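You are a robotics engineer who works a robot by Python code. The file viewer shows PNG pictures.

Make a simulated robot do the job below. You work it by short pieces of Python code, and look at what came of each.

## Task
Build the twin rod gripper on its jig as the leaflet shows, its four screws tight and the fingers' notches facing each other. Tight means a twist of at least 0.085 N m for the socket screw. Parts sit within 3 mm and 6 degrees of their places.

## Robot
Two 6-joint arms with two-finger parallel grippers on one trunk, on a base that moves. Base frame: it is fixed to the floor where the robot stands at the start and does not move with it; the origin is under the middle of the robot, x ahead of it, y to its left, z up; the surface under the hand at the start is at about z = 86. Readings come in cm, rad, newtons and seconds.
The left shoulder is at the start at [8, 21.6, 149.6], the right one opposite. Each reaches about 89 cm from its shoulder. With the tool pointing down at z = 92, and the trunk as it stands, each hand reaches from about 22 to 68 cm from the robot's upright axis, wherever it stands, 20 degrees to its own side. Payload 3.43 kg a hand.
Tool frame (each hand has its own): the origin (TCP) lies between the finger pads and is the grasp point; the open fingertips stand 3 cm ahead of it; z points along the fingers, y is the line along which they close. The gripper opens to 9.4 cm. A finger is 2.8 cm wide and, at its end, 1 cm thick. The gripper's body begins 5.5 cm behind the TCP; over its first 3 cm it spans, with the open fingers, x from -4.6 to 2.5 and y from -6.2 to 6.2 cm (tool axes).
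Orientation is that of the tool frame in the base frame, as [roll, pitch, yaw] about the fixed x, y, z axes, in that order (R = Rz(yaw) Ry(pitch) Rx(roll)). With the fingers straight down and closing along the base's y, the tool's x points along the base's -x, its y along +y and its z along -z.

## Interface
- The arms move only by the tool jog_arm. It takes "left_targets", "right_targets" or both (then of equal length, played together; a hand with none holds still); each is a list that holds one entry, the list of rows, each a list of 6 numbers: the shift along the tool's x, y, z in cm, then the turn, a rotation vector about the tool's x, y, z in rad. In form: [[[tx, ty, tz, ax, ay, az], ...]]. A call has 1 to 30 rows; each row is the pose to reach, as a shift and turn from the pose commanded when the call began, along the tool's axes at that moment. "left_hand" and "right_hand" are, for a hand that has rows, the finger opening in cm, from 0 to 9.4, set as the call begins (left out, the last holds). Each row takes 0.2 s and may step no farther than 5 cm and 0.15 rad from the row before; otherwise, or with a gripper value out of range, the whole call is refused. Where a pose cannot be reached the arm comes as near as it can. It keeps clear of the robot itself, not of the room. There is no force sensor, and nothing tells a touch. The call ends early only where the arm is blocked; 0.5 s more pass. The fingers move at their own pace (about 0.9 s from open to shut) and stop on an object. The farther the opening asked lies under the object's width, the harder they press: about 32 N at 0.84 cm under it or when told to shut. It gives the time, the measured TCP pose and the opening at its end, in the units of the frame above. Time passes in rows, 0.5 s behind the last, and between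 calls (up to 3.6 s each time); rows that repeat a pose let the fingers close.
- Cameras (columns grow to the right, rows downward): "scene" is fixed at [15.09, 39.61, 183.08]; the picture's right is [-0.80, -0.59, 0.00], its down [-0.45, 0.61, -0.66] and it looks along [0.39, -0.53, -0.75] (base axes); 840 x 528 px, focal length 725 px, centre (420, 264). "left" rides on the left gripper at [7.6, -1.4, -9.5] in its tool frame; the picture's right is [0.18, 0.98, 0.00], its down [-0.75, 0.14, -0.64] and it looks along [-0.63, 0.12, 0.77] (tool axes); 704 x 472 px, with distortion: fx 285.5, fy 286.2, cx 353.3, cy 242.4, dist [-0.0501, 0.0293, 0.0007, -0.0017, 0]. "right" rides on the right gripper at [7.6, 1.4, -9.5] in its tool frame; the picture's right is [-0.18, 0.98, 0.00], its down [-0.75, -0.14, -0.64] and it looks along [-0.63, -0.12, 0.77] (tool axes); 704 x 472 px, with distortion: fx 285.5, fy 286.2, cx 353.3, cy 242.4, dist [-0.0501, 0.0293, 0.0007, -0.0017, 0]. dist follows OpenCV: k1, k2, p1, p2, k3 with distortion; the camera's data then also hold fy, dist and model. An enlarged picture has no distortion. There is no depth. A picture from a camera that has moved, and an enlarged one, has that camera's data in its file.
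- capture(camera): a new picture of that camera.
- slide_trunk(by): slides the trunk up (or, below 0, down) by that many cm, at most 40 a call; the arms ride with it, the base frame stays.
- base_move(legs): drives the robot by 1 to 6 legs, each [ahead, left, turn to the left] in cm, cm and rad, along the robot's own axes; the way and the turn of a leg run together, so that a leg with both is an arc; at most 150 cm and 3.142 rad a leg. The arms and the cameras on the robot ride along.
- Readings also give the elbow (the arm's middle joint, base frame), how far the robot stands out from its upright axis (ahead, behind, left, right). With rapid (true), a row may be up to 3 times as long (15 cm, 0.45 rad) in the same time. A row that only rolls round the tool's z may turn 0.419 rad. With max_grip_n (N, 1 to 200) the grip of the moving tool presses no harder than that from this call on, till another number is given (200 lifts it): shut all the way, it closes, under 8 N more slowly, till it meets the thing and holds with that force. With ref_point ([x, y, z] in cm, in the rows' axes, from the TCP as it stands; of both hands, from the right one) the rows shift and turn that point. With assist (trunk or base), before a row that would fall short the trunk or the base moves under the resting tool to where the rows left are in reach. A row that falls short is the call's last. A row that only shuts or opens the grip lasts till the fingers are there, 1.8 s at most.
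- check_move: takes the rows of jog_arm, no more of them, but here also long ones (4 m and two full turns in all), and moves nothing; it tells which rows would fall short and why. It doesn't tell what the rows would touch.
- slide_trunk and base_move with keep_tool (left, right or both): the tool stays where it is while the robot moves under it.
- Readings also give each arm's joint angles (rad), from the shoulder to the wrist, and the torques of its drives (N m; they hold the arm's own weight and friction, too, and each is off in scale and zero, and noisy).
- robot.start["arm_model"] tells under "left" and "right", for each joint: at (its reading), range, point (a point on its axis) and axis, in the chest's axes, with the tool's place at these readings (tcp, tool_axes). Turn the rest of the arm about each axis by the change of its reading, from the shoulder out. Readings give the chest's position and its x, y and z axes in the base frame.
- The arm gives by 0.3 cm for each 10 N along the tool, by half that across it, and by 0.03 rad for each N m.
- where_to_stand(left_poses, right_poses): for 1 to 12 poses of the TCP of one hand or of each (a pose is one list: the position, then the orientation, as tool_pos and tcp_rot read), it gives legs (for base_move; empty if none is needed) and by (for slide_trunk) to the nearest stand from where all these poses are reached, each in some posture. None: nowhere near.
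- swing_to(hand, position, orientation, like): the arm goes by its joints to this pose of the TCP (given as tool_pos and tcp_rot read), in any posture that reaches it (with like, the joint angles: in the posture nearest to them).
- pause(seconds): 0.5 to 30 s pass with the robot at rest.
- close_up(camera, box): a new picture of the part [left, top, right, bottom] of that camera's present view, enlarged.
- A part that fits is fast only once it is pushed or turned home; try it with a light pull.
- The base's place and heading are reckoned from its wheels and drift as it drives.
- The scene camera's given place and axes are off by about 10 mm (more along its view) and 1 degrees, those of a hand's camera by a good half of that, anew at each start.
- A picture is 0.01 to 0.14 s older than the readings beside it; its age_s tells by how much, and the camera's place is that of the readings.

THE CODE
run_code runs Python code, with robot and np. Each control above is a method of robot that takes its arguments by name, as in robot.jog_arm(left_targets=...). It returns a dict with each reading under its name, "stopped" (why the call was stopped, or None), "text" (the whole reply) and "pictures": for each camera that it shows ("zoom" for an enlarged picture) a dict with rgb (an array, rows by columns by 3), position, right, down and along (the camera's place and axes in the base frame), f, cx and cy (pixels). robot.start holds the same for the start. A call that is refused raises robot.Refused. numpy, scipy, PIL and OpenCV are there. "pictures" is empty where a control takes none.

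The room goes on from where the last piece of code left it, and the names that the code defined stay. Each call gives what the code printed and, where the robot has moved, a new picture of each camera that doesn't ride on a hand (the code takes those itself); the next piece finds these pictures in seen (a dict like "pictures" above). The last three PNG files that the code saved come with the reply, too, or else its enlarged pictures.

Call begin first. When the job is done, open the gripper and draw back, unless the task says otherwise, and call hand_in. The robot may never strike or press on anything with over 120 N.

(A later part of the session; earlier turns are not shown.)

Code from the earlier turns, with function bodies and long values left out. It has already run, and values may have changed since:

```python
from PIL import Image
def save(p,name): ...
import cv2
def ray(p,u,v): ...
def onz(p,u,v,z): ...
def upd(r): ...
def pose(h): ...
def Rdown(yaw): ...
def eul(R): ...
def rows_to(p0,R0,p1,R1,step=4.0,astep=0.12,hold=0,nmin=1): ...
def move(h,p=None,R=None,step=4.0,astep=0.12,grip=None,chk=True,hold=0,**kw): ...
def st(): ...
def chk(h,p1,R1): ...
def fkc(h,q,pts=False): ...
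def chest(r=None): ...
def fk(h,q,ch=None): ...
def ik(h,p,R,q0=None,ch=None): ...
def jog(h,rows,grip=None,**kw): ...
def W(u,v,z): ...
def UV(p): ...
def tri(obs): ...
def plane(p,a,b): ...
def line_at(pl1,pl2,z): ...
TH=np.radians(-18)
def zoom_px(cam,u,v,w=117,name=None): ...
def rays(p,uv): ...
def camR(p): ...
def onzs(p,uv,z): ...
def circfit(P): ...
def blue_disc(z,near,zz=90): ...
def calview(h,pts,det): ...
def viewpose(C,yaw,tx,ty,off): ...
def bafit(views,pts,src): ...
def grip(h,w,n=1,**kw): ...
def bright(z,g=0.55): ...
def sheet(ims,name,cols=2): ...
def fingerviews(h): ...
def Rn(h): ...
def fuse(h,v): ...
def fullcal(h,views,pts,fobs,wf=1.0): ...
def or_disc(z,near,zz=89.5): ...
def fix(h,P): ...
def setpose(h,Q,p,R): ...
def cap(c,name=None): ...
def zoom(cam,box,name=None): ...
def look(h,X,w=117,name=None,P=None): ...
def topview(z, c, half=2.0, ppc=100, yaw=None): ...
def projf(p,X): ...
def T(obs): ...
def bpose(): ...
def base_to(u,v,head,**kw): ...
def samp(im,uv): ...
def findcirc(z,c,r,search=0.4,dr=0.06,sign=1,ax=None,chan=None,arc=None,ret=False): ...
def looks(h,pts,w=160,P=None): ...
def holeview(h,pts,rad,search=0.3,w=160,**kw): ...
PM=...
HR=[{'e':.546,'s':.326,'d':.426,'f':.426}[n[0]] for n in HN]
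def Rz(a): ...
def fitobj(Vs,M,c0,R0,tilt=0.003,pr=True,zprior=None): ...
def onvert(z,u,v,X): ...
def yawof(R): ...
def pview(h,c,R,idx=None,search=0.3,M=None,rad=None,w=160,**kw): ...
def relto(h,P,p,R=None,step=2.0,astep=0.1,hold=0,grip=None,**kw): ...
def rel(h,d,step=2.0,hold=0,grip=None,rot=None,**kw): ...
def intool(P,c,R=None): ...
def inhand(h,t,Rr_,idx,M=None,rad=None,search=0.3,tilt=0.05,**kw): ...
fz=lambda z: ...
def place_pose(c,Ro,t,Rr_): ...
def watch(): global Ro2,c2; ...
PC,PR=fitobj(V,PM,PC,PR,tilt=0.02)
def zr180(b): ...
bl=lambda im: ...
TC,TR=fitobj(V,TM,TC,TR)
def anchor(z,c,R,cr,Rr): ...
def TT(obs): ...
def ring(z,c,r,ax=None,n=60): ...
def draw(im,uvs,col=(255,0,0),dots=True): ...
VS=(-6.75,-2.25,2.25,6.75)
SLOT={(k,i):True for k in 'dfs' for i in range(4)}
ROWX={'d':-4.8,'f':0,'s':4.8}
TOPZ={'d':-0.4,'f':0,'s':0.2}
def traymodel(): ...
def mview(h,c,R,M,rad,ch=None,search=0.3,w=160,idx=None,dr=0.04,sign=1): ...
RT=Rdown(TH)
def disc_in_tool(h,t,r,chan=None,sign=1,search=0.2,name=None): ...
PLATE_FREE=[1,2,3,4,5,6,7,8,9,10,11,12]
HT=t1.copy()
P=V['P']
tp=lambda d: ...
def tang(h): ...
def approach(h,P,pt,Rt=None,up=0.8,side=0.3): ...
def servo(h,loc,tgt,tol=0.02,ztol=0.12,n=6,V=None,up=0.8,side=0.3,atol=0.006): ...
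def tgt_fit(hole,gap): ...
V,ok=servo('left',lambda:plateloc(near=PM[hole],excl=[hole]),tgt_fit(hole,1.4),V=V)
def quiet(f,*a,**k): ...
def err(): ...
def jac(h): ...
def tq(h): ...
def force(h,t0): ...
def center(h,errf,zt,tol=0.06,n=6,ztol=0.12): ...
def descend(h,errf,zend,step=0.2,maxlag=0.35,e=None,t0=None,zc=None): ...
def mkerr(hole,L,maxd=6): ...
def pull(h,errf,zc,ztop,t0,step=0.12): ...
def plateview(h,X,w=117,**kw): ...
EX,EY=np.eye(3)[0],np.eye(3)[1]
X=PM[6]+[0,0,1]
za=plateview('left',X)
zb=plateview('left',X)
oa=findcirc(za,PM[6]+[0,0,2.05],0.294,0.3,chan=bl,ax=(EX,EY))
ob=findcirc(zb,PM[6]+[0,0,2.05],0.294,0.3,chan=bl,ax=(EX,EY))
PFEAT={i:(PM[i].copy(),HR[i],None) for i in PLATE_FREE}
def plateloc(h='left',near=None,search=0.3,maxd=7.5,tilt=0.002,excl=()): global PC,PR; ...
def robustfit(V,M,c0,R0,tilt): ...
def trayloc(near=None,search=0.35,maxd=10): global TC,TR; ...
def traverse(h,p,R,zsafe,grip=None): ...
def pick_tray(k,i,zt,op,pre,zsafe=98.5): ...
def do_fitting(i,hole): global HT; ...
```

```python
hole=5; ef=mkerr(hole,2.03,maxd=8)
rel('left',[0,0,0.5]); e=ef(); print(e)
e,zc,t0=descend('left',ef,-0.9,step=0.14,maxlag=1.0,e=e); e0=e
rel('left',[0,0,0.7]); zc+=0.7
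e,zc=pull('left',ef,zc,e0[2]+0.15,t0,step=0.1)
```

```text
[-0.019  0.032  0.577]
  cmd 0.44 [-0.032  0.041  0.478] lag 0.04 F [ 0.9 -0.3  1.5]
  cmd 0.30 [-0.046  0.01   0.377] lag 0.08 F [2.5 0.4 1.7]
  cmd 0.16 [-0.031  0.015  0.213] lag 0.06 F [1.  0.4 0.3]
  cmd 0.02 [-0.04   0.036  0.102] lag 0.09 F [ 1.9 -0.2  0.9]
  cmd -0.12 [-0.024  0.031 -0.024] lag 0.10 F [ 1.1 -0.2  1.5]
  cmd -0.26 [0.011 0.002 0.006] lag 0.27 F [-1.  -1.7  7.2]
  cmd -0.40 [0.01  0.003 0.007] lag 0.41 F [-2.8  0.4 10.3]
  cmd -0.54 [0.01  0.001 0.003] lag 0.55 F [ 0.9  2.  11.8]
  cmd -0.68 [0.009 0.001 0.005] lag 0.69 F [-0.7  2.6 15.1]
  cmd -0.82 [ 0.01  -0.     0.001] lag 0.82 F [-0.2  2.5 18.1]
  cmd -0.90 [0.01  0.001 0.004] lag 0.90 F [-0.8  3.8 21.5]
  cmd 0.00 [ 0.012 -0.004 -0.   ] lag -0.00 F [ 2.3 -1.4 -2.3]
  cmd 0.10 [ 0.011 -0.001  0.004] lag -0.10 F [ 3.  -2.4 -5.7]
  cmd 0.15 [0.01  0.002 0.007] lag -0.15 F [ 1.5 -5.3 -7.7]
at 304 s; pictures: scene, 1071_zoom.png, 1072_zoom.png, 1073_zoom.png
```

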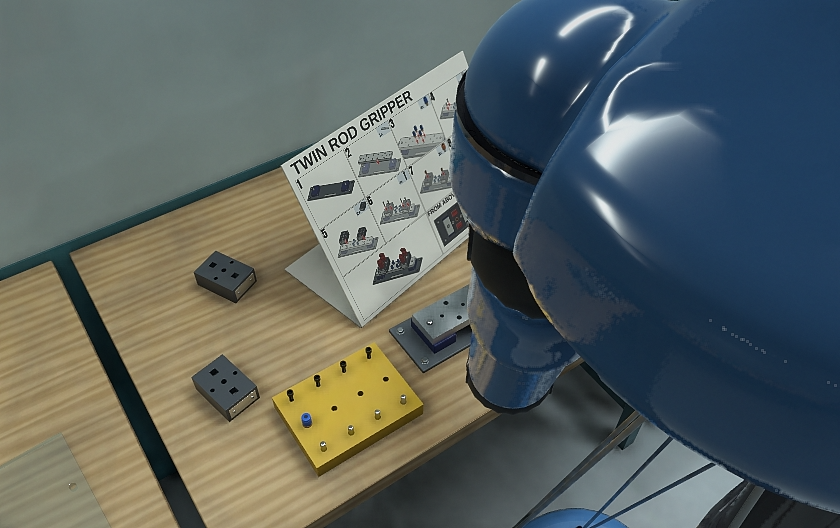

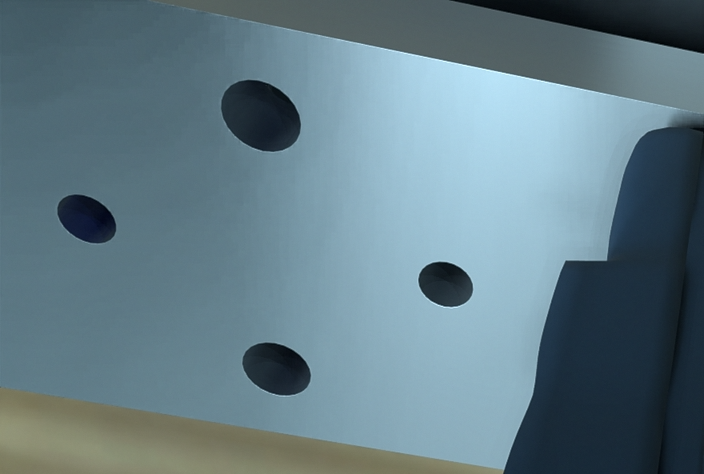

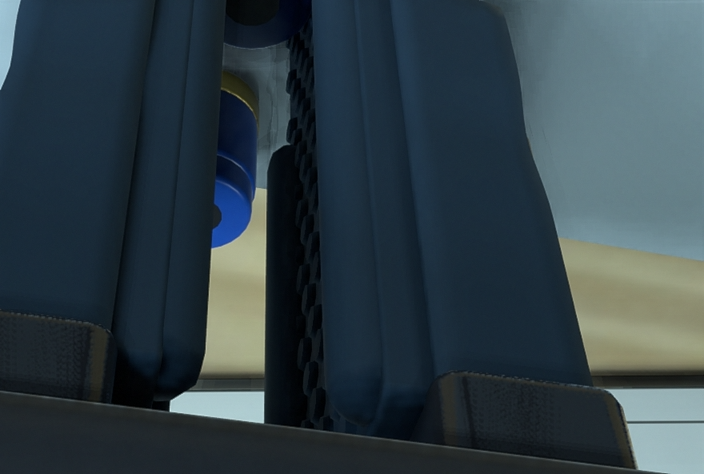

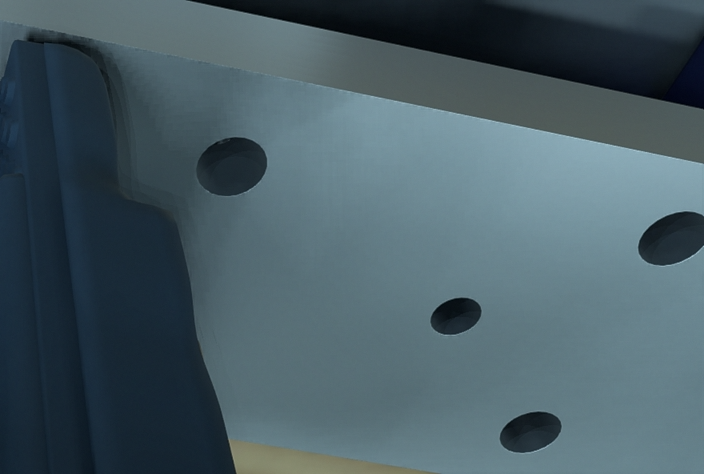

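```python
rel('left',[0,0,-0.45]); print(ef(),force('left',t0)); grip('left',2.6); rel('left',[0,0,3.8]); del PFEAT[hole]; PFEAT[100+hole]=(PM[hole]+[0,0,2.04],0.294,bl)
def press_test(h,ef,e,zc,t0,fpush=18,zmin=-1.1,fpull=-2.5,step=0.2,test=True):
    F=force(h,t0)
    while F[2]<fpush and zc>zmin:
        rel(h,[0,0,-step],step=0.15); zc-=step; e=ef(); F=force(h,t0); print('  push %.2f'%zc,e,'F',F.round(1))
    e0=e; back=max(F[2]-4,0)*0.03; rel(h,[0,0,back],step=0.25); zc+=back; held=None
    if test:
        for k in range(7):
            rel(h,[0,0,0.09]); zc+=0.09; e=ef(); F=force(h,t0); print('  pull %.2f'%zc,e,'F',F.round(1))
            if e[2]-e0[2]>0.07: held=False; break
            if F[2]<fpull: held=True; break
        d=0.25+max(e[2]-e0[2],0); rel(h,[0,0,-d]); zc-=d; e=ef(); print('  rest',e,force(h,t0).round(1))
    print('HELD',held); return held,e,zc
def do_fitting(i,hole):
    global HT
    t0_=pick_tray('f',i,1.55,3.2,1.8)
    rel('left',[0,0,0.6],step=0.15); rel('left',[0,0,2.0],step=0.4)
    HT,z=disc_in_tool('left',t0_,0.294,bl); assert np.abs(HT-t0_).max()<0.12
    traverse('left',PC+PR@PM[hole]+[0,0,HT[2]+2.03+2.8],RT,98.5)
    assert plateloc(near=PM[hole])['ok']
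    ef=mkerr(hole,2.03,maxd=8)
    e=center('left',ef,1.4,tol=0.075)
    e,zc,t0=descend('left',ef,0.2,step=0.3,e=e); assert e[2]-zc<0.3
    held,e,zc=press_test('left',ef,e,zc,t0)
    if held:
        grip('left',2.6); rel('left',[0,0,3.8]); del PFEAT[hole]; PFEAT[100+hole]=(PM[hole]+[0,0,2.04],0.294,bl)
    cap('left','a.png')
do_fitting(3,7)
```

```text
[0.01  0.    0.004] [ 1.866 -1.609  3.513]
  seen [(('f', 1), 1.0), (('f', 2), 1.0), (('f', 3), 1.0)]
  obj [54.268 16.845 90.653] yaw -1.25 n 3 max 0.001
  off [ 0.023 -0.012  0.643]
  off [-0.046  0.048 -0.035]
top in tool [-0.021 -0.059  1.513]
grip 1.72 1.27
  disc in tool [-0.037  0.024  1.513] 0.2952 1.0
  seen [(7, 0.93), (9, 1.0), (10, 1.0), (11, 1.0), (106, 1.0), (105, 1.0)]
  obj [ 57.568 -13.103  90.472] yaw -1.20 n 6 max 0.004
  off [-0.055 -0.008  2.635]
  off [-0.004 -0.049  1.386]
  cmd 1.09 [-0.106 -0.102  1.152] lag 0.07 F [-0.7  0.   1.7]
  cmd 0.79 [-0.082 -0.059  0.971] lag 0.18 F [-0.3  1.5  4.3]
  cmd 0.49 [-0.08  -0.052  0.933] lag 0.45 F [2.4 2.5 8.8]
Traceback (most recent call last):
  File "code63", line 29, in <module>
    do_fitting(3,7)
    ~~~~~~~~~~^^^^^
  File "code63", line 24, in do_fitting
    e,zc,t0=descend('left',ef,0.2,step=0.3,e=e); assert e[2]-zc<0.3
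                                                        ^^^^^^^^^^^
AssertionError
at 325 s; pictures: scene, 1132_zoom.png, 1133_zoom.png, 1134_zoom.png
```

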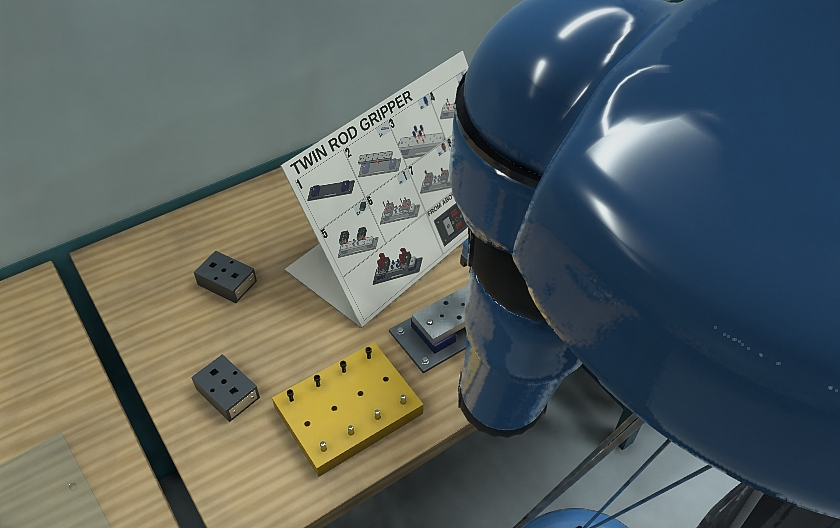

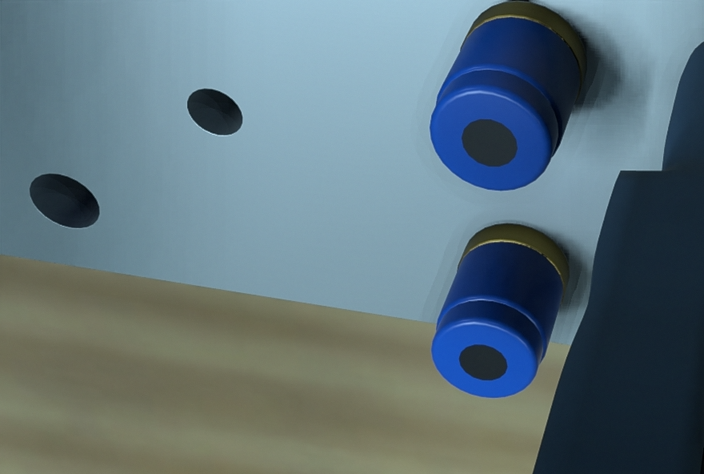

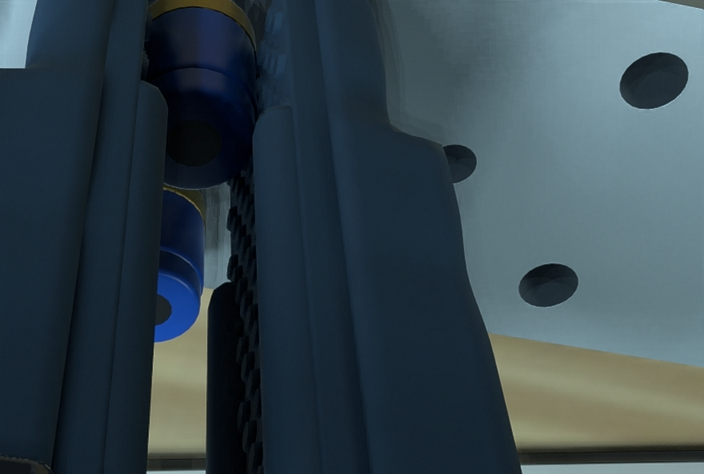

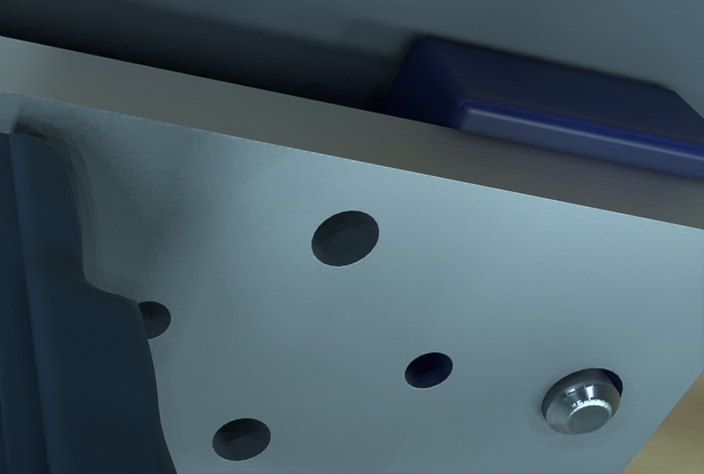

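```python
def descend(h,errf,zend,step=0.2,fmax=7,e=None,t0=None,zc=None,lat=True,tries=8,dead=0.04):
    e=errf() if e is None else e; zc=e[2] if zc is None else zc; t0=tq(h) if t0 is None else t0; n=0
    while zc>zend+1e-6:
        s=min(step,zc-zend); d=-0.6*e[:2] if (lat and np.hypot(*e[:2])>dead) else np.zeros(2)
        stuck=e[2]-zc>0.25 and force(h,t0)[2]>fmax*0.6
        if stuck:
            n+=1; s=0
            if n>tries or not lat or np.hypot(*e[:2])<=dead: break
            d=-1.0*e[:2]
        r=rel(h,W(d[0],d[1],-s),step=0.15); zc-=s; e=errf(); F=force(h,t0)
        print('  cmd %.2f'%zc,e,'lag %.2f'%(e[2]-zc),'F',F.round(1))
        if e[2]-zc>0.7 or F[2]>2.2*fmax or r['stopped']: break
    return e,zc,t0
hole=7; ef=mkerr(hole,2.03,maxd=8)
rel('left',W(0.06,0.04,0.8),hold=2)
e=center('left',ef,1.25,tol=0.06)
e,zc,t0=descend('left',ef,0.2,step=0.2,e=e); assert e[2]-zc<0.3
held,e,zc=press_test('left',ef,e,zc,t0)
if held:
    grip('left',2.6); rel('left',[0,0,3.8]); del PFEAT[hole]; PFEAT[100+hole]=(PM[hole]+[0,0,2.04],0.294,bl)
cap('left','a.png');
```

```text
off [-0.134 -0.181  1.331]
  off [-0.009 -0.013  1.284]
  cmd 1.08 [-0.    -0.011  1.137] lag 0.05 F [-0.2 -0.1 -0.8]
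  cmd 0.88 [-0.02  -0.065  0.974] lag 0.09 F [-0.8  0.8  2.3]
  cmd 0.68 [-0.04   0.03   0.693] lag 0.01 F [1.5 0.2 1.1]
  cmd 0.48 [-0.023  0.03   0.617] lag 0.13 F [-0.3  0.2  0.8]
  cmd 0.28 [-0.011  0.046  0.266] lag -0.02 F [-0.1  0.4  0.1]
  cmd 0.20 [-0.012  0.036  0.231] lag 0.03 F [-0.6  0.2  0.6]
  push 0.00 [ 0.013  0.032 -0.021] F [ 1.1  1.9 -0.2]
  push -0.20 [ 0.014  0.032 -0.022] F [-1.   1.2  4.5]
  push -0.40 [ 0.013  0.028 -0.024] F [1.3 4.6 8.6]
  push -0.60 [ 0.013  0.027 -0.023] F [-0.3  5.2 13.4]
  push -0.80 [ 0.014  0.027 -0.024] F [-0.6  6.2 17.4]
  push -1.00 [ 0.013  0.026 -0.025] F [-3.9  4.8 22.8]
  pull -0.34 [ 0.013  0.025 -0.027] F [1.4 4.1 6.8]
  pull -0.25 [ 0.014  0.026 -0.028] F [1.6 2.7 3. ]
  pull -0.16 [ 0.014  0.025 -0.028] F [1.7 2.  1.4]
  pull -0.07 [ 0.013  0.026 -0.027] F [ 2.2  1.6 -2.6]
  rest [ 0.014  0.027 -0.03 ] [0.7 1.4 3.9]
HELD True
at 338 s; pictures: scene, a.png
```

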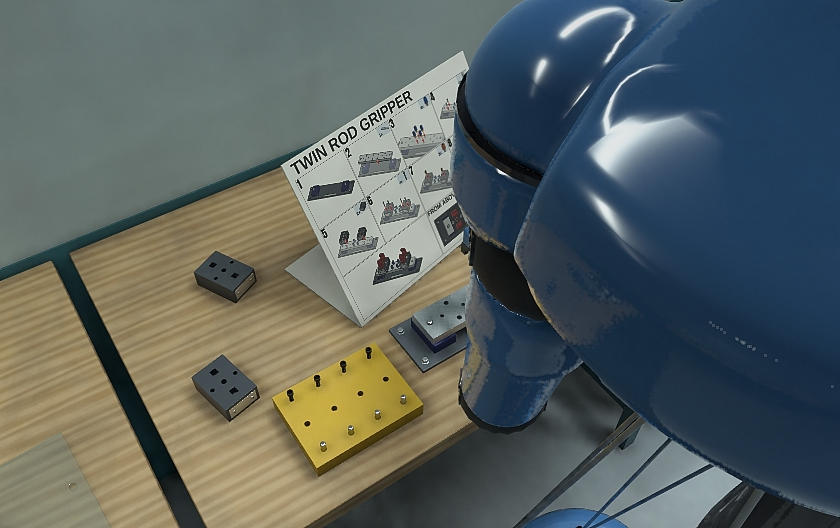

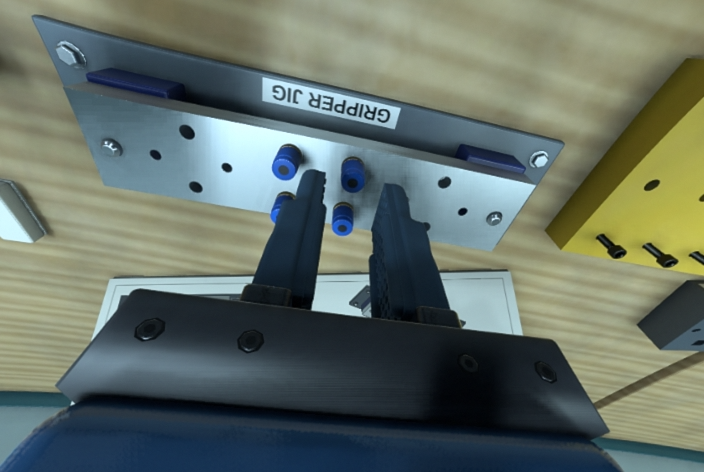

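```python
t0_=pick_tray('d',0,2.1,2.6,1.2)
rel('left',[0,0,0.6],step=0.15); rel('left',[0,0,2.0],step=0.3)
HT=np.array([t0_[0],0,t0_[2]]); hole=3
traverse('left',PC+PR@PM[hole]+[0,0,HT[2]+5],RT,99)
V=plateloc(near=PM[hole]); P=V['P']
def heldview(h,rings,d0,w=117,name='b.png',P=None,g=.6):
    P=P or cap(h); tp=lambda d:P['tp']+P['tR']@(HT+[0,0,d]); ax=(P['tR'][:,0],P['tR'][:,1])
    z=setpose(h,look(h,tp(d0),w=w,P=P),P['tp'],P['tR'])
    sheet([bright(z,g),draw(bright(z,g),[ring(z,tp(d),r,ax,24) for d,r in rings])],name); return z
z=heldview('left',[(0,0.24),(2.4,0.4)],1.4,P=P)
```

```text
seen [(('f', 0), 1.0)]
TOO FEW
Traceback (most recent call last):
  File "code65", line 2, in <module>
    t0_=pick_tray('d',0,2.1,2.6,1.2)
  File "code60", line 45, in pick_tray
    V=trayloc(top); assert V['ok']
                           ~^^^^^^
AssertionError
at 341 s; pictures: scene, 1240_zoom.png
```

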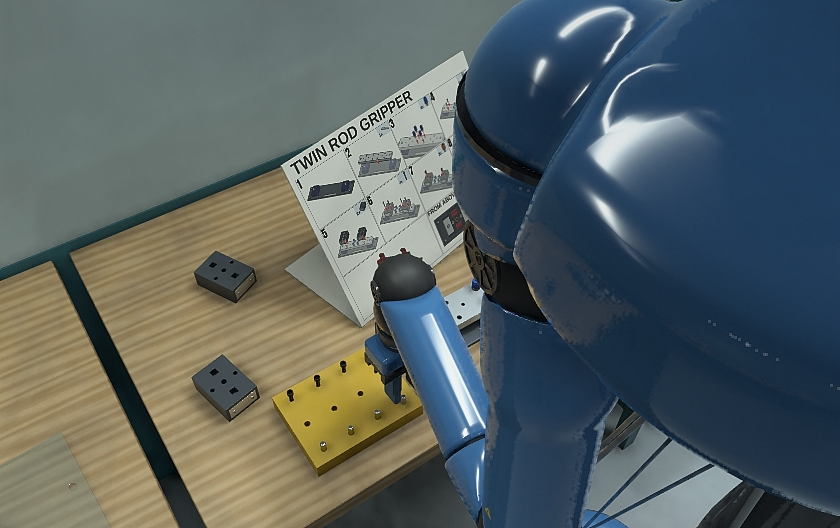

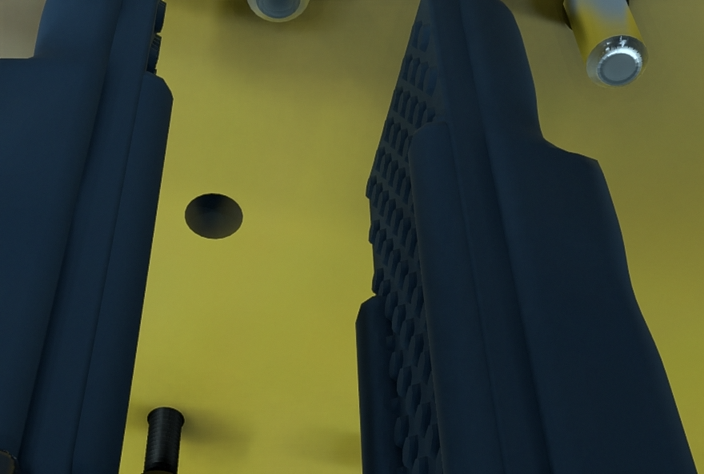

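```python
trayloc.__defaults__=(None,0.35,20)
t0_=pick_tray('d',0,2.1,2.6,1.2,zsafe=94)
rel('left',[0,0,0.6],step=0.15); rel('left',[0,0,2.0],step=0.3)
HT=np.array([t0_[0],0,t0_[2]]); hole=3
traverse('left',PC+PR@PM[hole]+[0,0,HT[2]+5],RT,99)
V=plateloc(near=PM[hole]); P=V['P']
def heldview(h,rings,d0,w=117,name='b.png',P=None,g=.6):
    P=P or cap(h); tp=lambda d:P['tp']+P['tR']@(HT+[0,0,d]); ax=(P['tR'][:,0],P['tR'][:,1])
    z=setpose(h,look(h,tp(d0),w=w,P=P),P['tp'],P['tR'])
    sheet([bright(z,g),draw(bright(z,g),[ring(z,tp(d),r,ax,24) for d,r in rings])],name); return z
z=heldview('left',[(0,0.24),(2.4,0.4)],1.4,P=P)
```

```text
seen [(('f', 0), 1.0), (('f', 2), 1.0), (('f', 3), 1.0)]
  obj [54.308 16.815 90.728] yaw -1.22 n 3 max 0.002
  off [-0.04   0.041  0.283]
  off [ 0.039 -0.021  0.075]
top in tool [0.038 0.016 2.168]
grip 1.26 0.64
  seen [(1, 1.0), (2, 0.75), (3, 1.0), (4, 1.0), (106, 1.0), (105, 1.0)]
  obj [ 57.524 -13.247  90.467] yaw -1.27 n 6 max 0.002
at 353 s; pictures: scene, b.png
```

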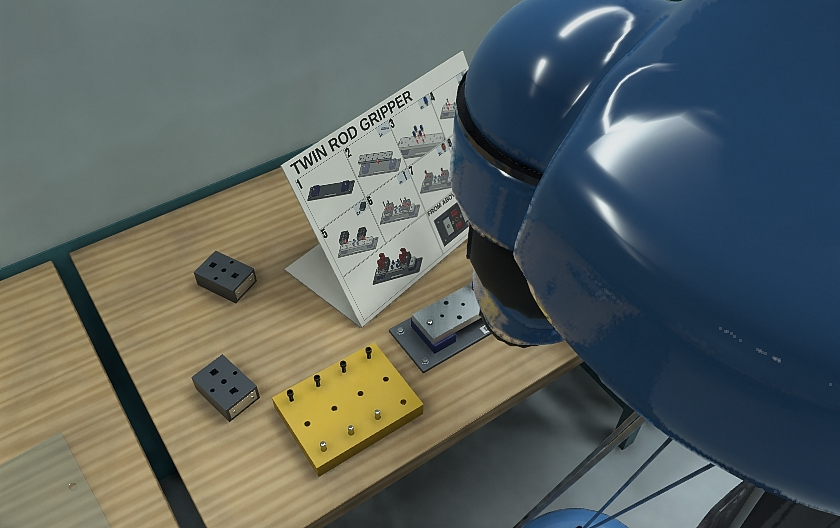

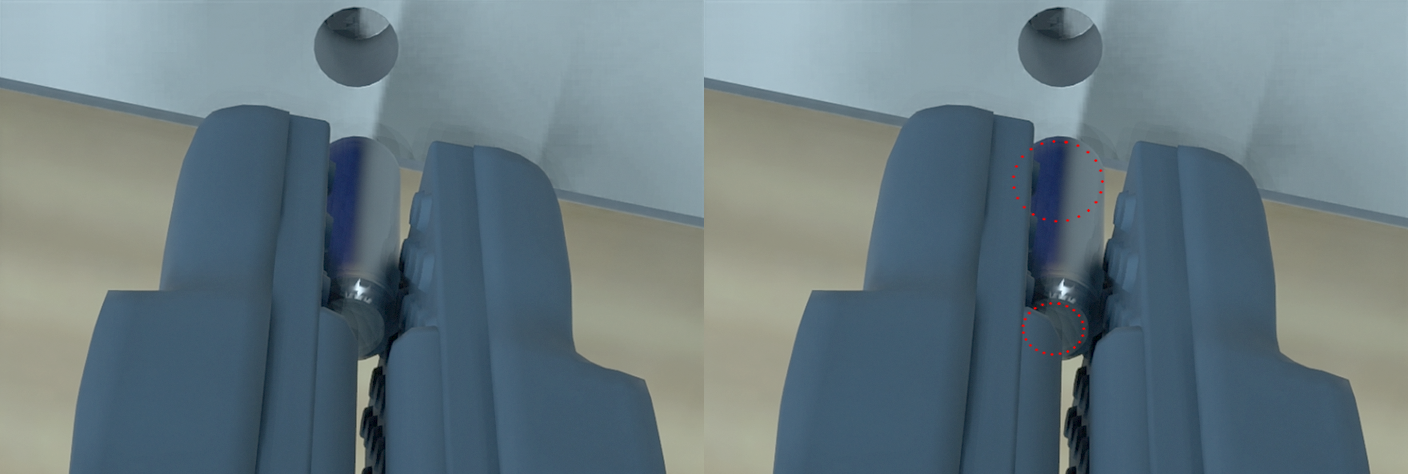

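```python
ef=mkerr(hole,2.6,maxd=8)
e=center('left',ef,0.3,tol=0.07)
e,zc,t0=descend('left',ef,-0.85,step=0.2,e=e); assert e[2]-zc<0.3
held,e,zc=press_test('left',ef,e,zc,t0,zmin=-2.1)
z=heldview('left',[(0,0.24)],1.0)
```

```text
off [0.078 0.029 2.481]
  off [0.23  0.162 0.488]
  off [-0.002 -0.049  0.361]
  cmd 0.16 [-0.116  0.052  0.19 ] lag 0.03 F [-0.   0.2 -0. ]
  cmd -0.04 [0.031 0.055 0.019] lag 0.06 F [-0.3  0.5  0.3]
  cmd -0.24 [-0.052  0.046 -0.093] lag 0.15 F [-0.   0.7  0.9]
  cmd -0.44 [ 0.055 -0.035 -0.477] lag -0.04 F [-0.4  0.4 -0.8]
  cmd -0.64 [ 0.002  0.017 -0.608] lag 0.03 F [-0.1  0.5  0.4]
  cmd -0.84 [-0.006  0.023 -0.778] lag 0.06 F [ 0.9 -0.4  2.4]
  cmd -0.85 [-0.007  0.023 -0.779] lag 0.07 F [ 1.8 -1.   1.6]
  push -1.05 [-0.011 -0.032 -1.035] F [ 1.8 -0.3  0.7]
  push -1.25 [-0.01  -0.013 -1.151] F [3.1 0.6 1.4]
  push -1.45 [-0.01   0.001 -1.217] F [1.4 0.6 6.9]
  push -1.65 [-0.005 -0.    -1.218] F [ 1.8  1.7 10.6]
  push -1.85 [-0.005 -0.011 -1.224] F [-1.6  3.6 15.6]
  push -2.05 [-0.002 -0.03  -1.232] F [-0.8  3.6 19.2]
  pull -1.50 [-0.008 -0.024 -1.228] F [ 2.4 -1.   2.2]
  pull -1.41 [-0.008 -0.019 -1.229] F [4.3 0.3 0.6]
  pull -1.32 [-0.011 -0.02  -1.225] F [2.7 0.6 2.1]
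  pull -1.23 [-0.01  -0.035 -1.112] F [ 3.2  0.7 -1.1]
  rest [-0.008 -0.036 -1.229] [1.5 2.8 4.4]
HELD False
at 367 s; pictures: scene, b.png
```

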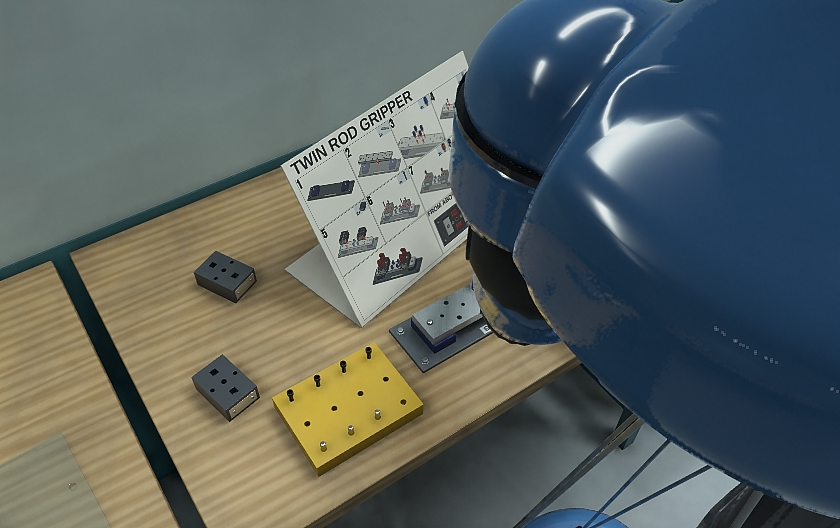

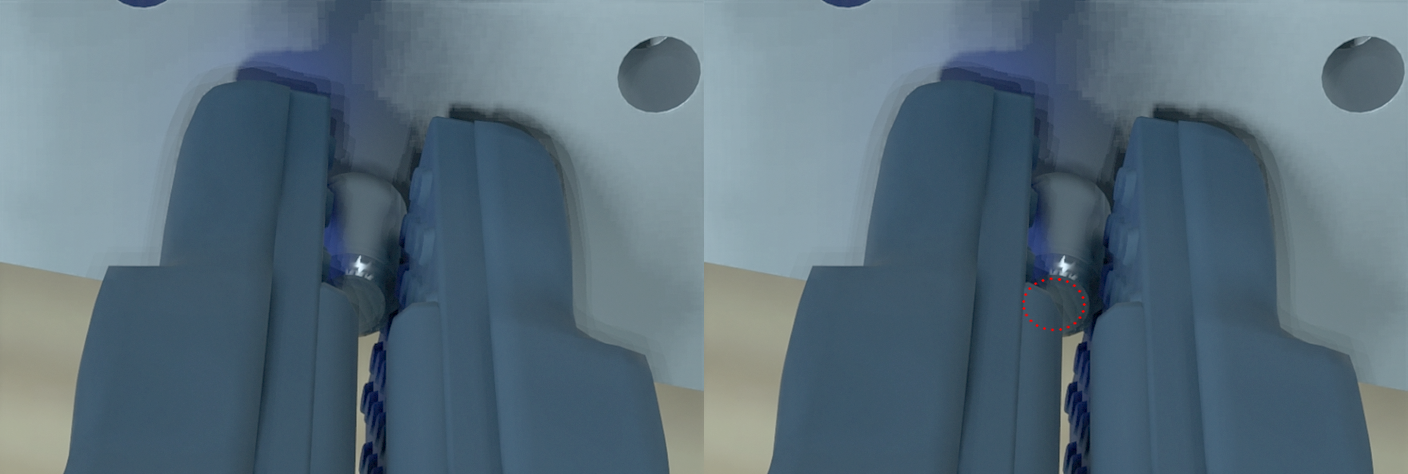

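```python
z1=plateview('left',PM[2],maxd=8,excl=[3])
ims=[bright(z1,.6),draw(bright(z1,.6),[ring(z1,PM[2]-[0,0,1.2],0.426,(EX,EY),30)])]
ims[1]=draw(ims[1],[ring(z1,PM[2]-[0,0,1.6],0.426,(EX,EY),30)],(0,255,0))
u,v=projf(z1,PM[2])[0].astype(int)
sheet([cv2.resize(m[v-100:v+100,u-150:u+150],None,fx=2.3,fy=2.3) for m in ims],'a.png')
```

```text
at 367 s; pictures: a.png
```

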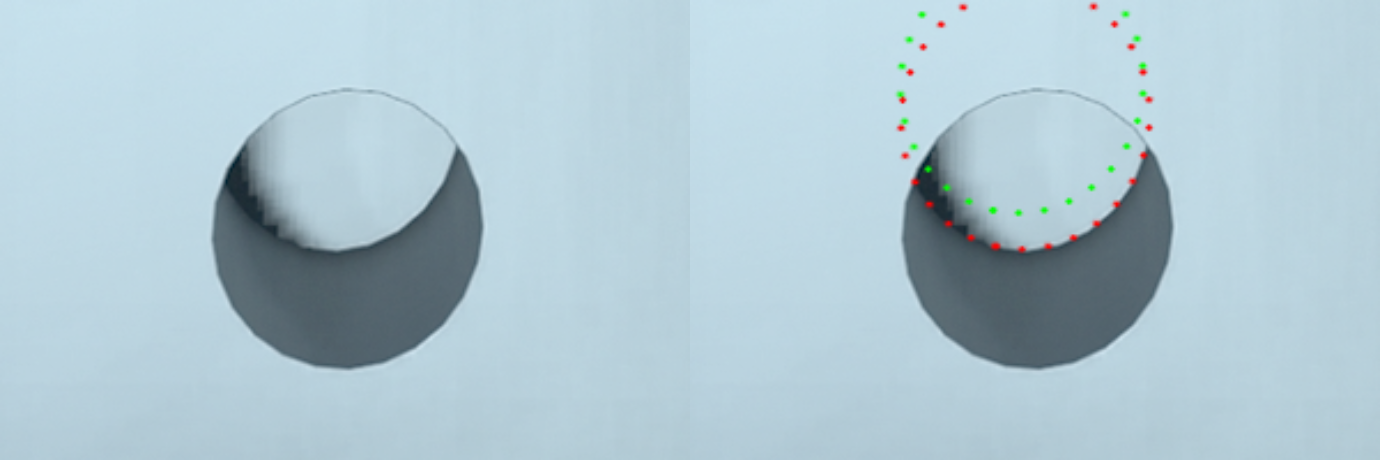

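```python
held,e,zc=press_test('left',ef,e,zc,t0,fpush=30,zmin=-2.6,step=0.3)
z=heldview('left',[(0,0.24)],1.0)
```

```text
push -1.90 [-0.009 -0.039 -1.234] F [ 0.5  2.6 11.4]
  push -2.20 [-0.007 -0.052 -1.241] F [ 1.9  4.6 19.2]
  push -2.50 [-0.031 -0.047 -1.63 ] F [ 0.4  6.1 19.1]
  push -2.80 [-0.031 -0.05  -1.647] F [-0.9  7.5 23.6]
  pull -2.13 [-0.032 -0.047 -1.648] F [-0.5  1.5  8.8]
  pull -2.04 [-0.032 -0.047 -1.649] F [1.2 0.9 5.4]
  pull -1.95 [-0.033 -0.044 -1.65 ] F [1.3 0.3 3.9]
  pull -1.86 [-0.037 -0.035 -1.651] F [-1.   2.2  4.1]
  pull -1.77 [-0.036 -0.035 -1.647] F [-1.4  1.3  4.4]
  pull -1.68 [-0.034 -0.033 -1.651] F [-0.5  0.9  2.8]
  pull -1.59 [-0.038  0.004 -1.623] F [1.  0.3 0.9]
  rest [-0.034  0.012 -1.644] [-0.1  1.4  4.9]
HELD None
at 373 s; pictures: scene, b.png
```

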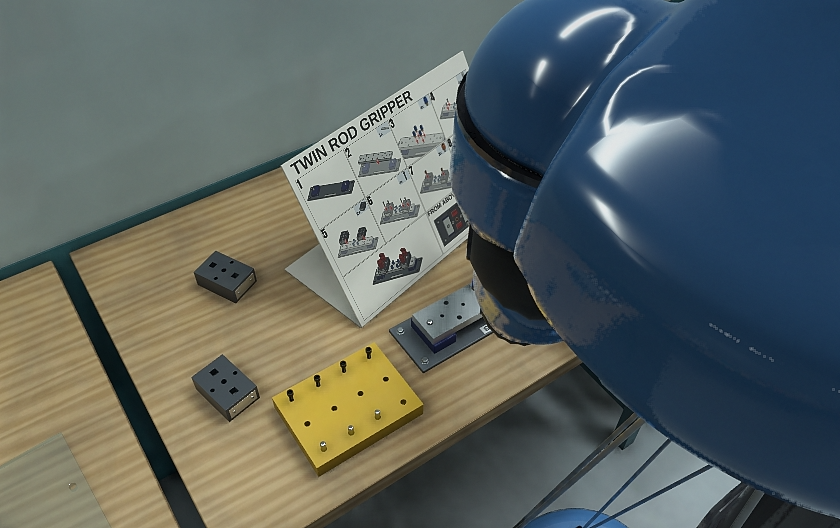

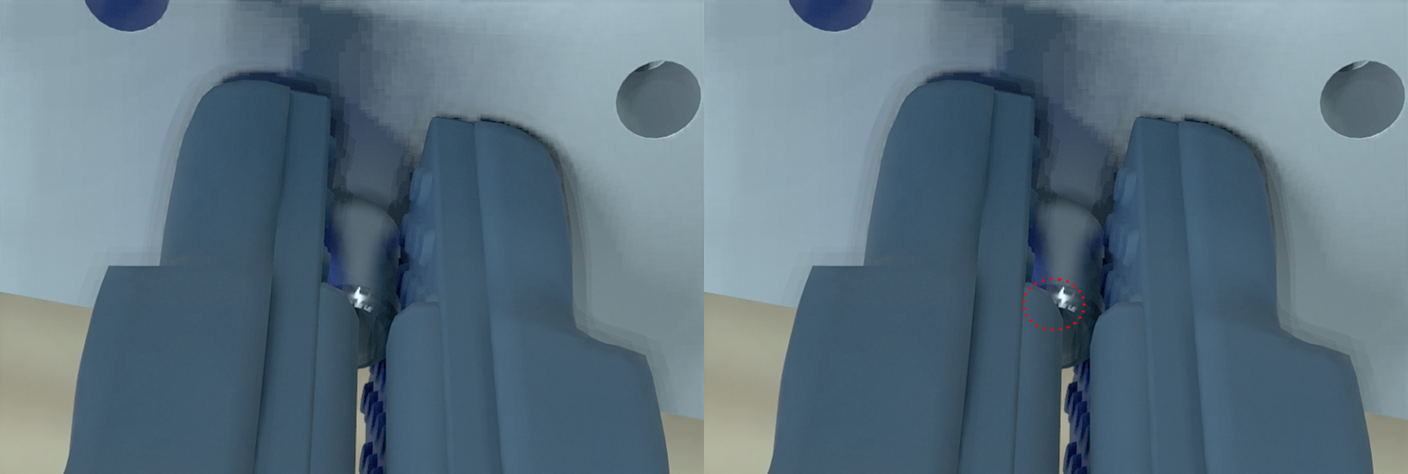

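```python
rel('left',[0,0,0.1]); grip('left',2.2); rel('left',[0,0,3.5]); del PFEAT[hole]
def do_dowel(i,hole):
    global HT
    t0_=pick_tray('d',i,2.1,2.6,1.2,zsafe=98.5)
    rel('left',[0,0,0.6],step=0.15); rel('left',[0,0,2.0],step=0.3)
    HT=np.array([t0_[0],0,t0_[2]])
    traverse('left',PC+PR@PM[hole]+[0,0,HT[2]+5],RT,99)
    V=plateloc(near=PM[hole]); assert V['ok']
    heldview('left',[(0,0.24),(2.47,0.4)],1.4,P=V['P'])
    ef=mkerr(hole,2.6,maxd=10)
    e=center('left',ef,0.3,tol=0.07)
    e,zc,t0=descend('left',ef,-0.85,step=0.2,e=e); assert e[2]-zc<0.3
    held,e,zc=press_test('left',ef,e,zc,t0,fpush=12,zmin=-1.9,test=False); assert e[2]<-1.1
    grip('left',2.2); rel('left',[0,0,3.5]); del PFEAT[hole]; cap('left','a.png')
do_dowel(1,2)
```

```text
seen [(('d', 0), 1.0), (('f', 0), 0.88), (('f', 1), 0.99), (('f', 3), 1.0)]
  obj [54.29  16.891 90.67 ] yaw -1.34 n 4 max 0.002
  off [0.121 0.078 0.516]
  off [-0.01   0.049 -0.017]
top in tool [-0.016 -0.051  2.093]
grip 1.29 0.67
  seen [(1, 1.0), (2, 0.96), (106, 1.0), (105, 1.0)]
  obj [ 57.597 -13.24   90.534] yaw -1.20 n 4 max 0.002
  off [ 0.349 -0.019  2.289]
  off [ 0.059 -0.222  0.343]
  off [ 0.083 -0.034  0.351]
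  off [-0.038 -0.089  0.325]
  off [-0.003  0.094  0.268]
  off [-0.012 -0.031  0.318]
  cmd 0.12 [-0.023  0.062  0.084] lag -0.03 F [-0.2  0.3  0.7]
  cmd -0.08 [-0.013  0.034 -0.144] lag -0.06 F [-0.6 -0.1  0.1]
  cmd -0.28 [-0.052  0.037 -0.394] lag -0.11 F [-0.4  0.4  0.7]
  cmd -0.48 [-0.022 -0.011 -0.58 ] lag -0.10 F [-1.5  0.  -0.7]
  cmd -0.68 [-0.017 -0.024 -0.666] lag 0.02 F [-2.4  1.2  1.2]
  cmd -0.85 [-0.024 -0.027 -0.963] lag -0.11 F [-1.6  1.1  1.1]
  push -1.05 [-0.02  -0.027 -1.114] F [-1.1  0.5  0.6]
  push -1.25 [-0.047 -0.023 -1.241] F [-0.2  2.   0.7]
  push -1.45 [-0.05  -0.037 -1.23 ] F [0.2 4.5 6.2]
  push -1.65 [-0.04  -0.04  -1.245] F [-1.3  6.8 13.1]
HELD None
at 404 s; pictures: scene, b.png, a.png
```

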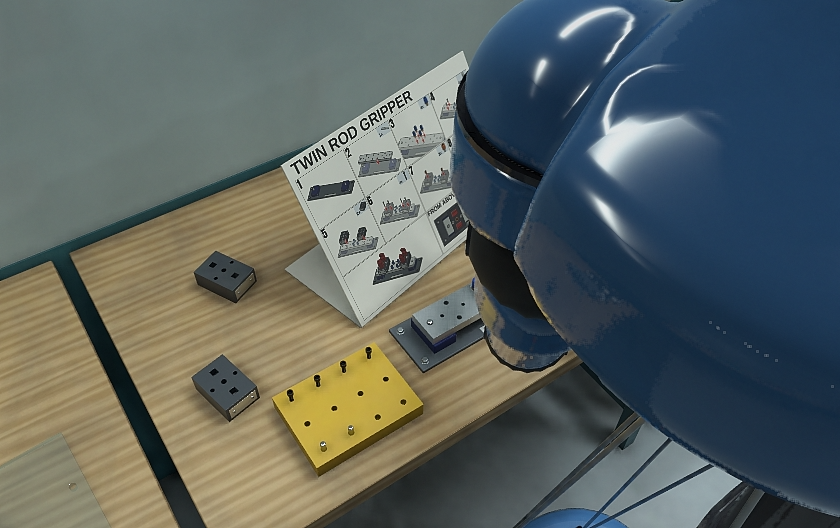

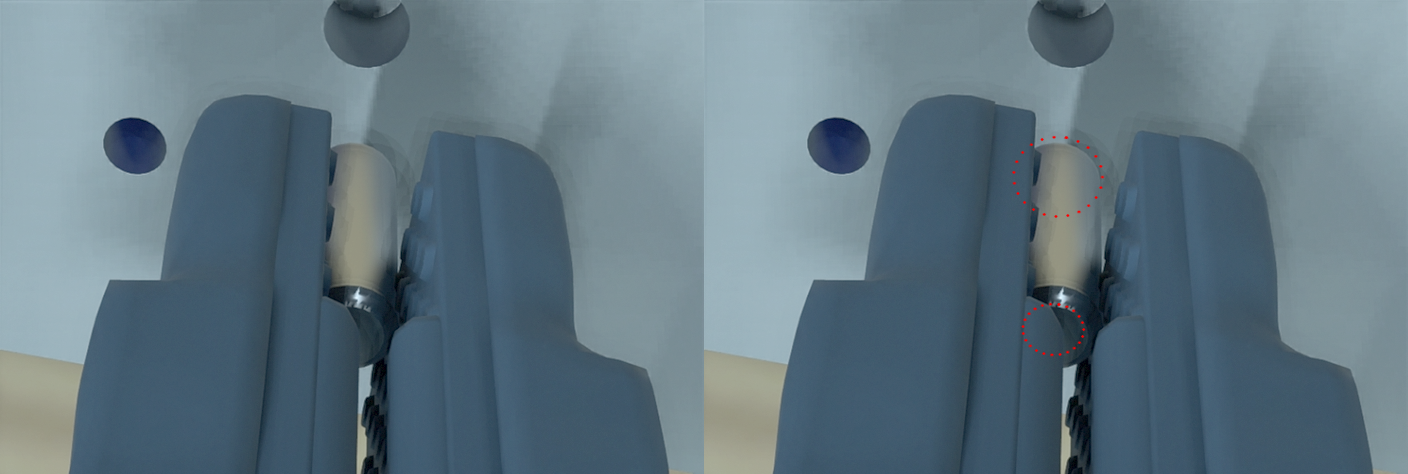

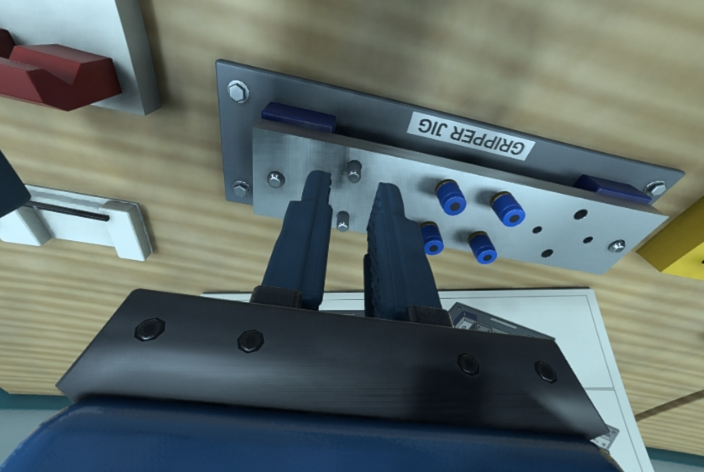

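```python
do_dowel(2,11)
do_dowel(3,10)
```

```text
seen [(('d', 0), 1.0), (('d', 1), 1.0), (('f', 0), 1.0), (('f', 1), 0.64), (('f', 2), 1.0)]
  obj [54.236 16.852 90.678] yaw -1.28 n 5 max 0.007
  off [-0.183  0.079  0.354]
  off [-0.073  0.024 -0.07 ]
  off [ 0.079  0.046 -0.094]
  off [-0.122 -0.063 -0.009]
  off [-0.03  -0.123 -0.037]
  off [ 0.044 -0.038 -0.062]
top in tool [0.039 0.041 2.042]
grip 1.25 0.63
  seen [(9, 1.0), (10, 0.89), (11, 0.92), (12, 1.0), (108, 1.0), (107, 1.0)]
  obj [ 57.58  -13.224  90.428] yaw -1.09 n 6 max 0.004
  off [0.004 0.153 2.445]
  off [0.084 0.05  0.402]
  off [0.105 0.041 0.28 ]
  off [-0.026  0.012  0.356]
  cmd 0.16 [ 0.072 -0.04   0.183] lag 0.03 F [ 0.3 -0.2 -0.5]
  cmd -0.04 [ 0.022  0.006 -0.042] lag 0.00 F [-0.1  0.1 -0.4]
  cmd -0.24 [ 0.02  -0.028 -0.27 ] lag -0.03 F [-0.5  1.3  2.2]
  cmd -0.44 [ 0.051 -0.029 -0.437] lag 0.01 F [-0.   0.4 -0.2]
  cmd -0.64 [ 0.004  0.013 -0.457] lag 0.19 F [ 0.2 -0.3  0.2]
  cmd -0.84 [-0.003 -0.027 -0.603] lag 0.24 F [2.4 0.7 1.5]
  cmd -0.85 [-0.006 -0.029 -0.617] lag 0.23 F [3.3 1.1 1.2]
  push -1.05 [-0.006 -0.029 -0.854] F [3.3 1.2 2.2]
  push -1.25 [-0.007 -0.03  -1.069] F [3.8 0.9 1.8]
  push -1.45 [-0.004 -0.032 -1.218] F [3.5 1.3 2.3]
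  push -1.65 [-0.006 -0.033 -1.22 ] F [3.  1.4 5.3]
  push -1.85 [-0.003 -0.037 -1.224] F [ 1.8  3.2 13.4]
HELD None
  seen [(('d', 0), 1.0), (('d', 1), 1.0), (('d', 2), 1.0), (('f', 0), 1.0), (('f', 1), 1.0), (('f', 2), 0.9), (('f', 3), 1.0)]
  obj [54.271 16.845 90.683] yaw -1.28 n 7 max 0.002
  off [ 0.019 -0.063  0.426]
  off [ 0.048 -0.061 -0.074]
  off [-0.025 -0.003  0.01 ]
top in tool [-0.023  0.004  2.108]
grip 1.24 0.66
  seen [(9, 0.68), (10, 0.93), (108, 1.0), (107, 1.0)]
  obj [ 57.621 -13.183  90.577] yaw -1.09 n 4 max 0.002
  off [-0.013 -0.348  2.495]
  off [ 0.146 -0.026  0.265]
  off [ 0.014 -0.036  0.23 ]
  cmd 0.03 [ 0.04  -0.034 -0.018] lag -0.05 F [-0.1 -0.2 -0.1]
  cmd -0.17 [ 0.015 -0.044 -0.065] lag 0.11 F [-1.6  0.6  2.9]
  cmd -0.37 [-0.011 -0.054 -0.1  ] lag 0.27 F [-1.6  0.4  4.9]
  cmd -0.37 [-0.016 -0.051 -0.115] lag 0.26 F [-3.6 -0.3  8.6]
  cmd -0.37 [-0.037  0.025 -0.401] lag -0.03 F [-1.2 -1.6 -1.1]
  cmd -0.57 [-0.032  0.026 -0.521] lag 0.05 F [-2.6 -2.   1.2]
  cmd -0.77 [-0.035  0.025 -0.789] lag -0.02 F [-1.  -1.  -0.1]
  cmd -0.85 [-0.034  0.024 -0.924] lag -0.07 F [-0.4 -0.4  0.5]
  push -1.05 [-0.034  0.02  -1.068] F [-0.3 -0.3 -0. ]
  push -1.25 [-0.031  0.024 -1.195] F [-2.2  1.1  0.7]
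  push -1.45 [-0.032  0.012 -1.197] F [-4.   2.2  8.5]
  push -1.65 [-0.025 -0.004 -1.214] F [-3.4  2.3 14.1]
HELD None
at 460 s; pictures: scene, b.png, a.png
```

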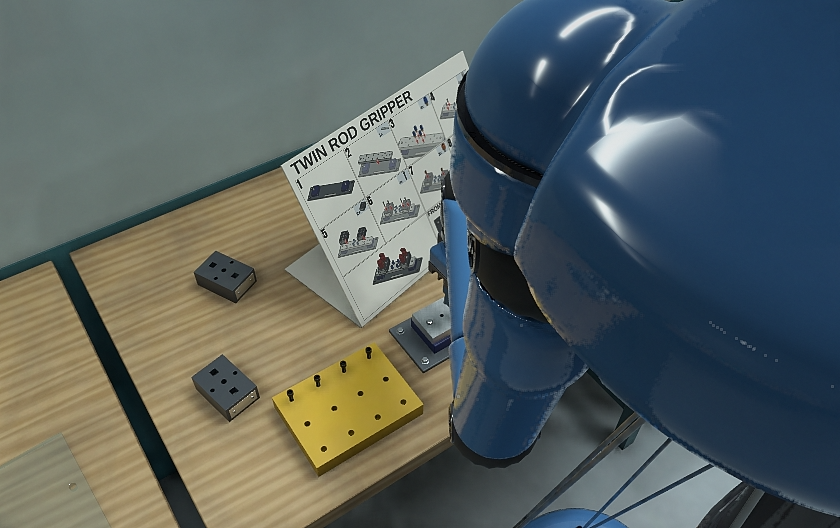

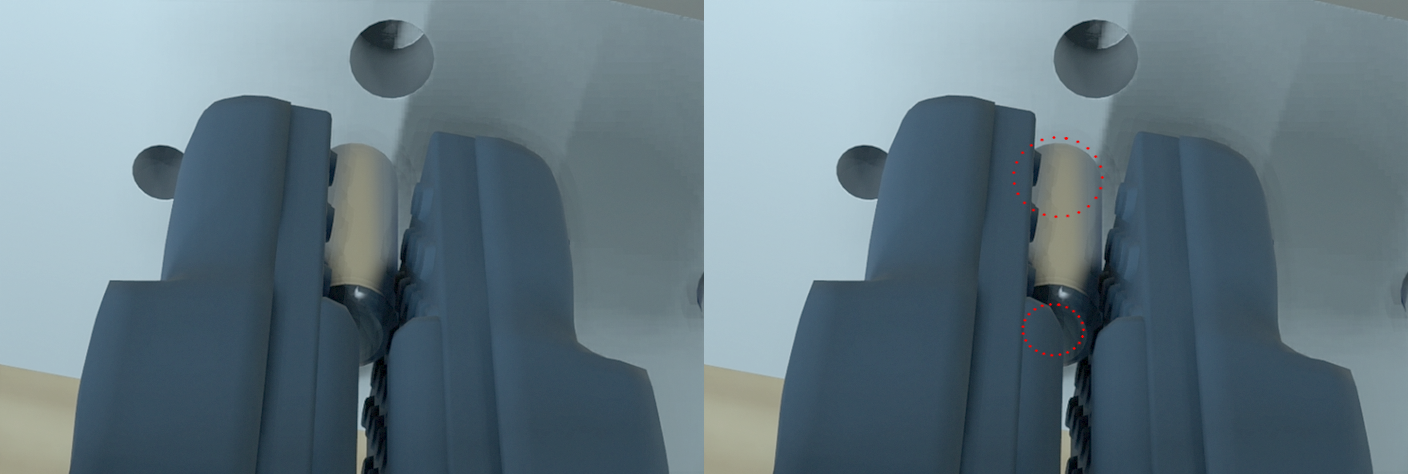

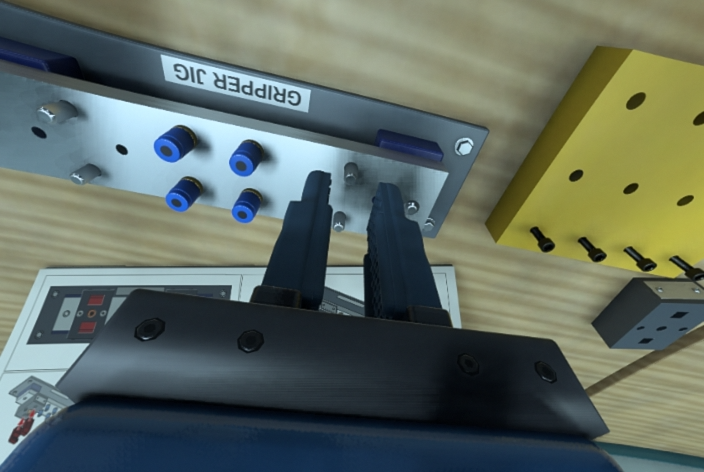

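```python
traverse('left',W(52,0,100),RT,100,grip=9.4)
r=move('left',W(55,22,100),RT); r=move('left',W(67,31,98),RT,hold=2)
P=cap('left','a.png'); zb1=setpose('left',look('left',W(67.2,31.5,89.2),w=230,P=P),P['tp'],P['tR']); Image.fromarray(bright(zb1,.6)).save('b.png')
```

```text
at 466 s; pictures: scene, a.png, b.png
```

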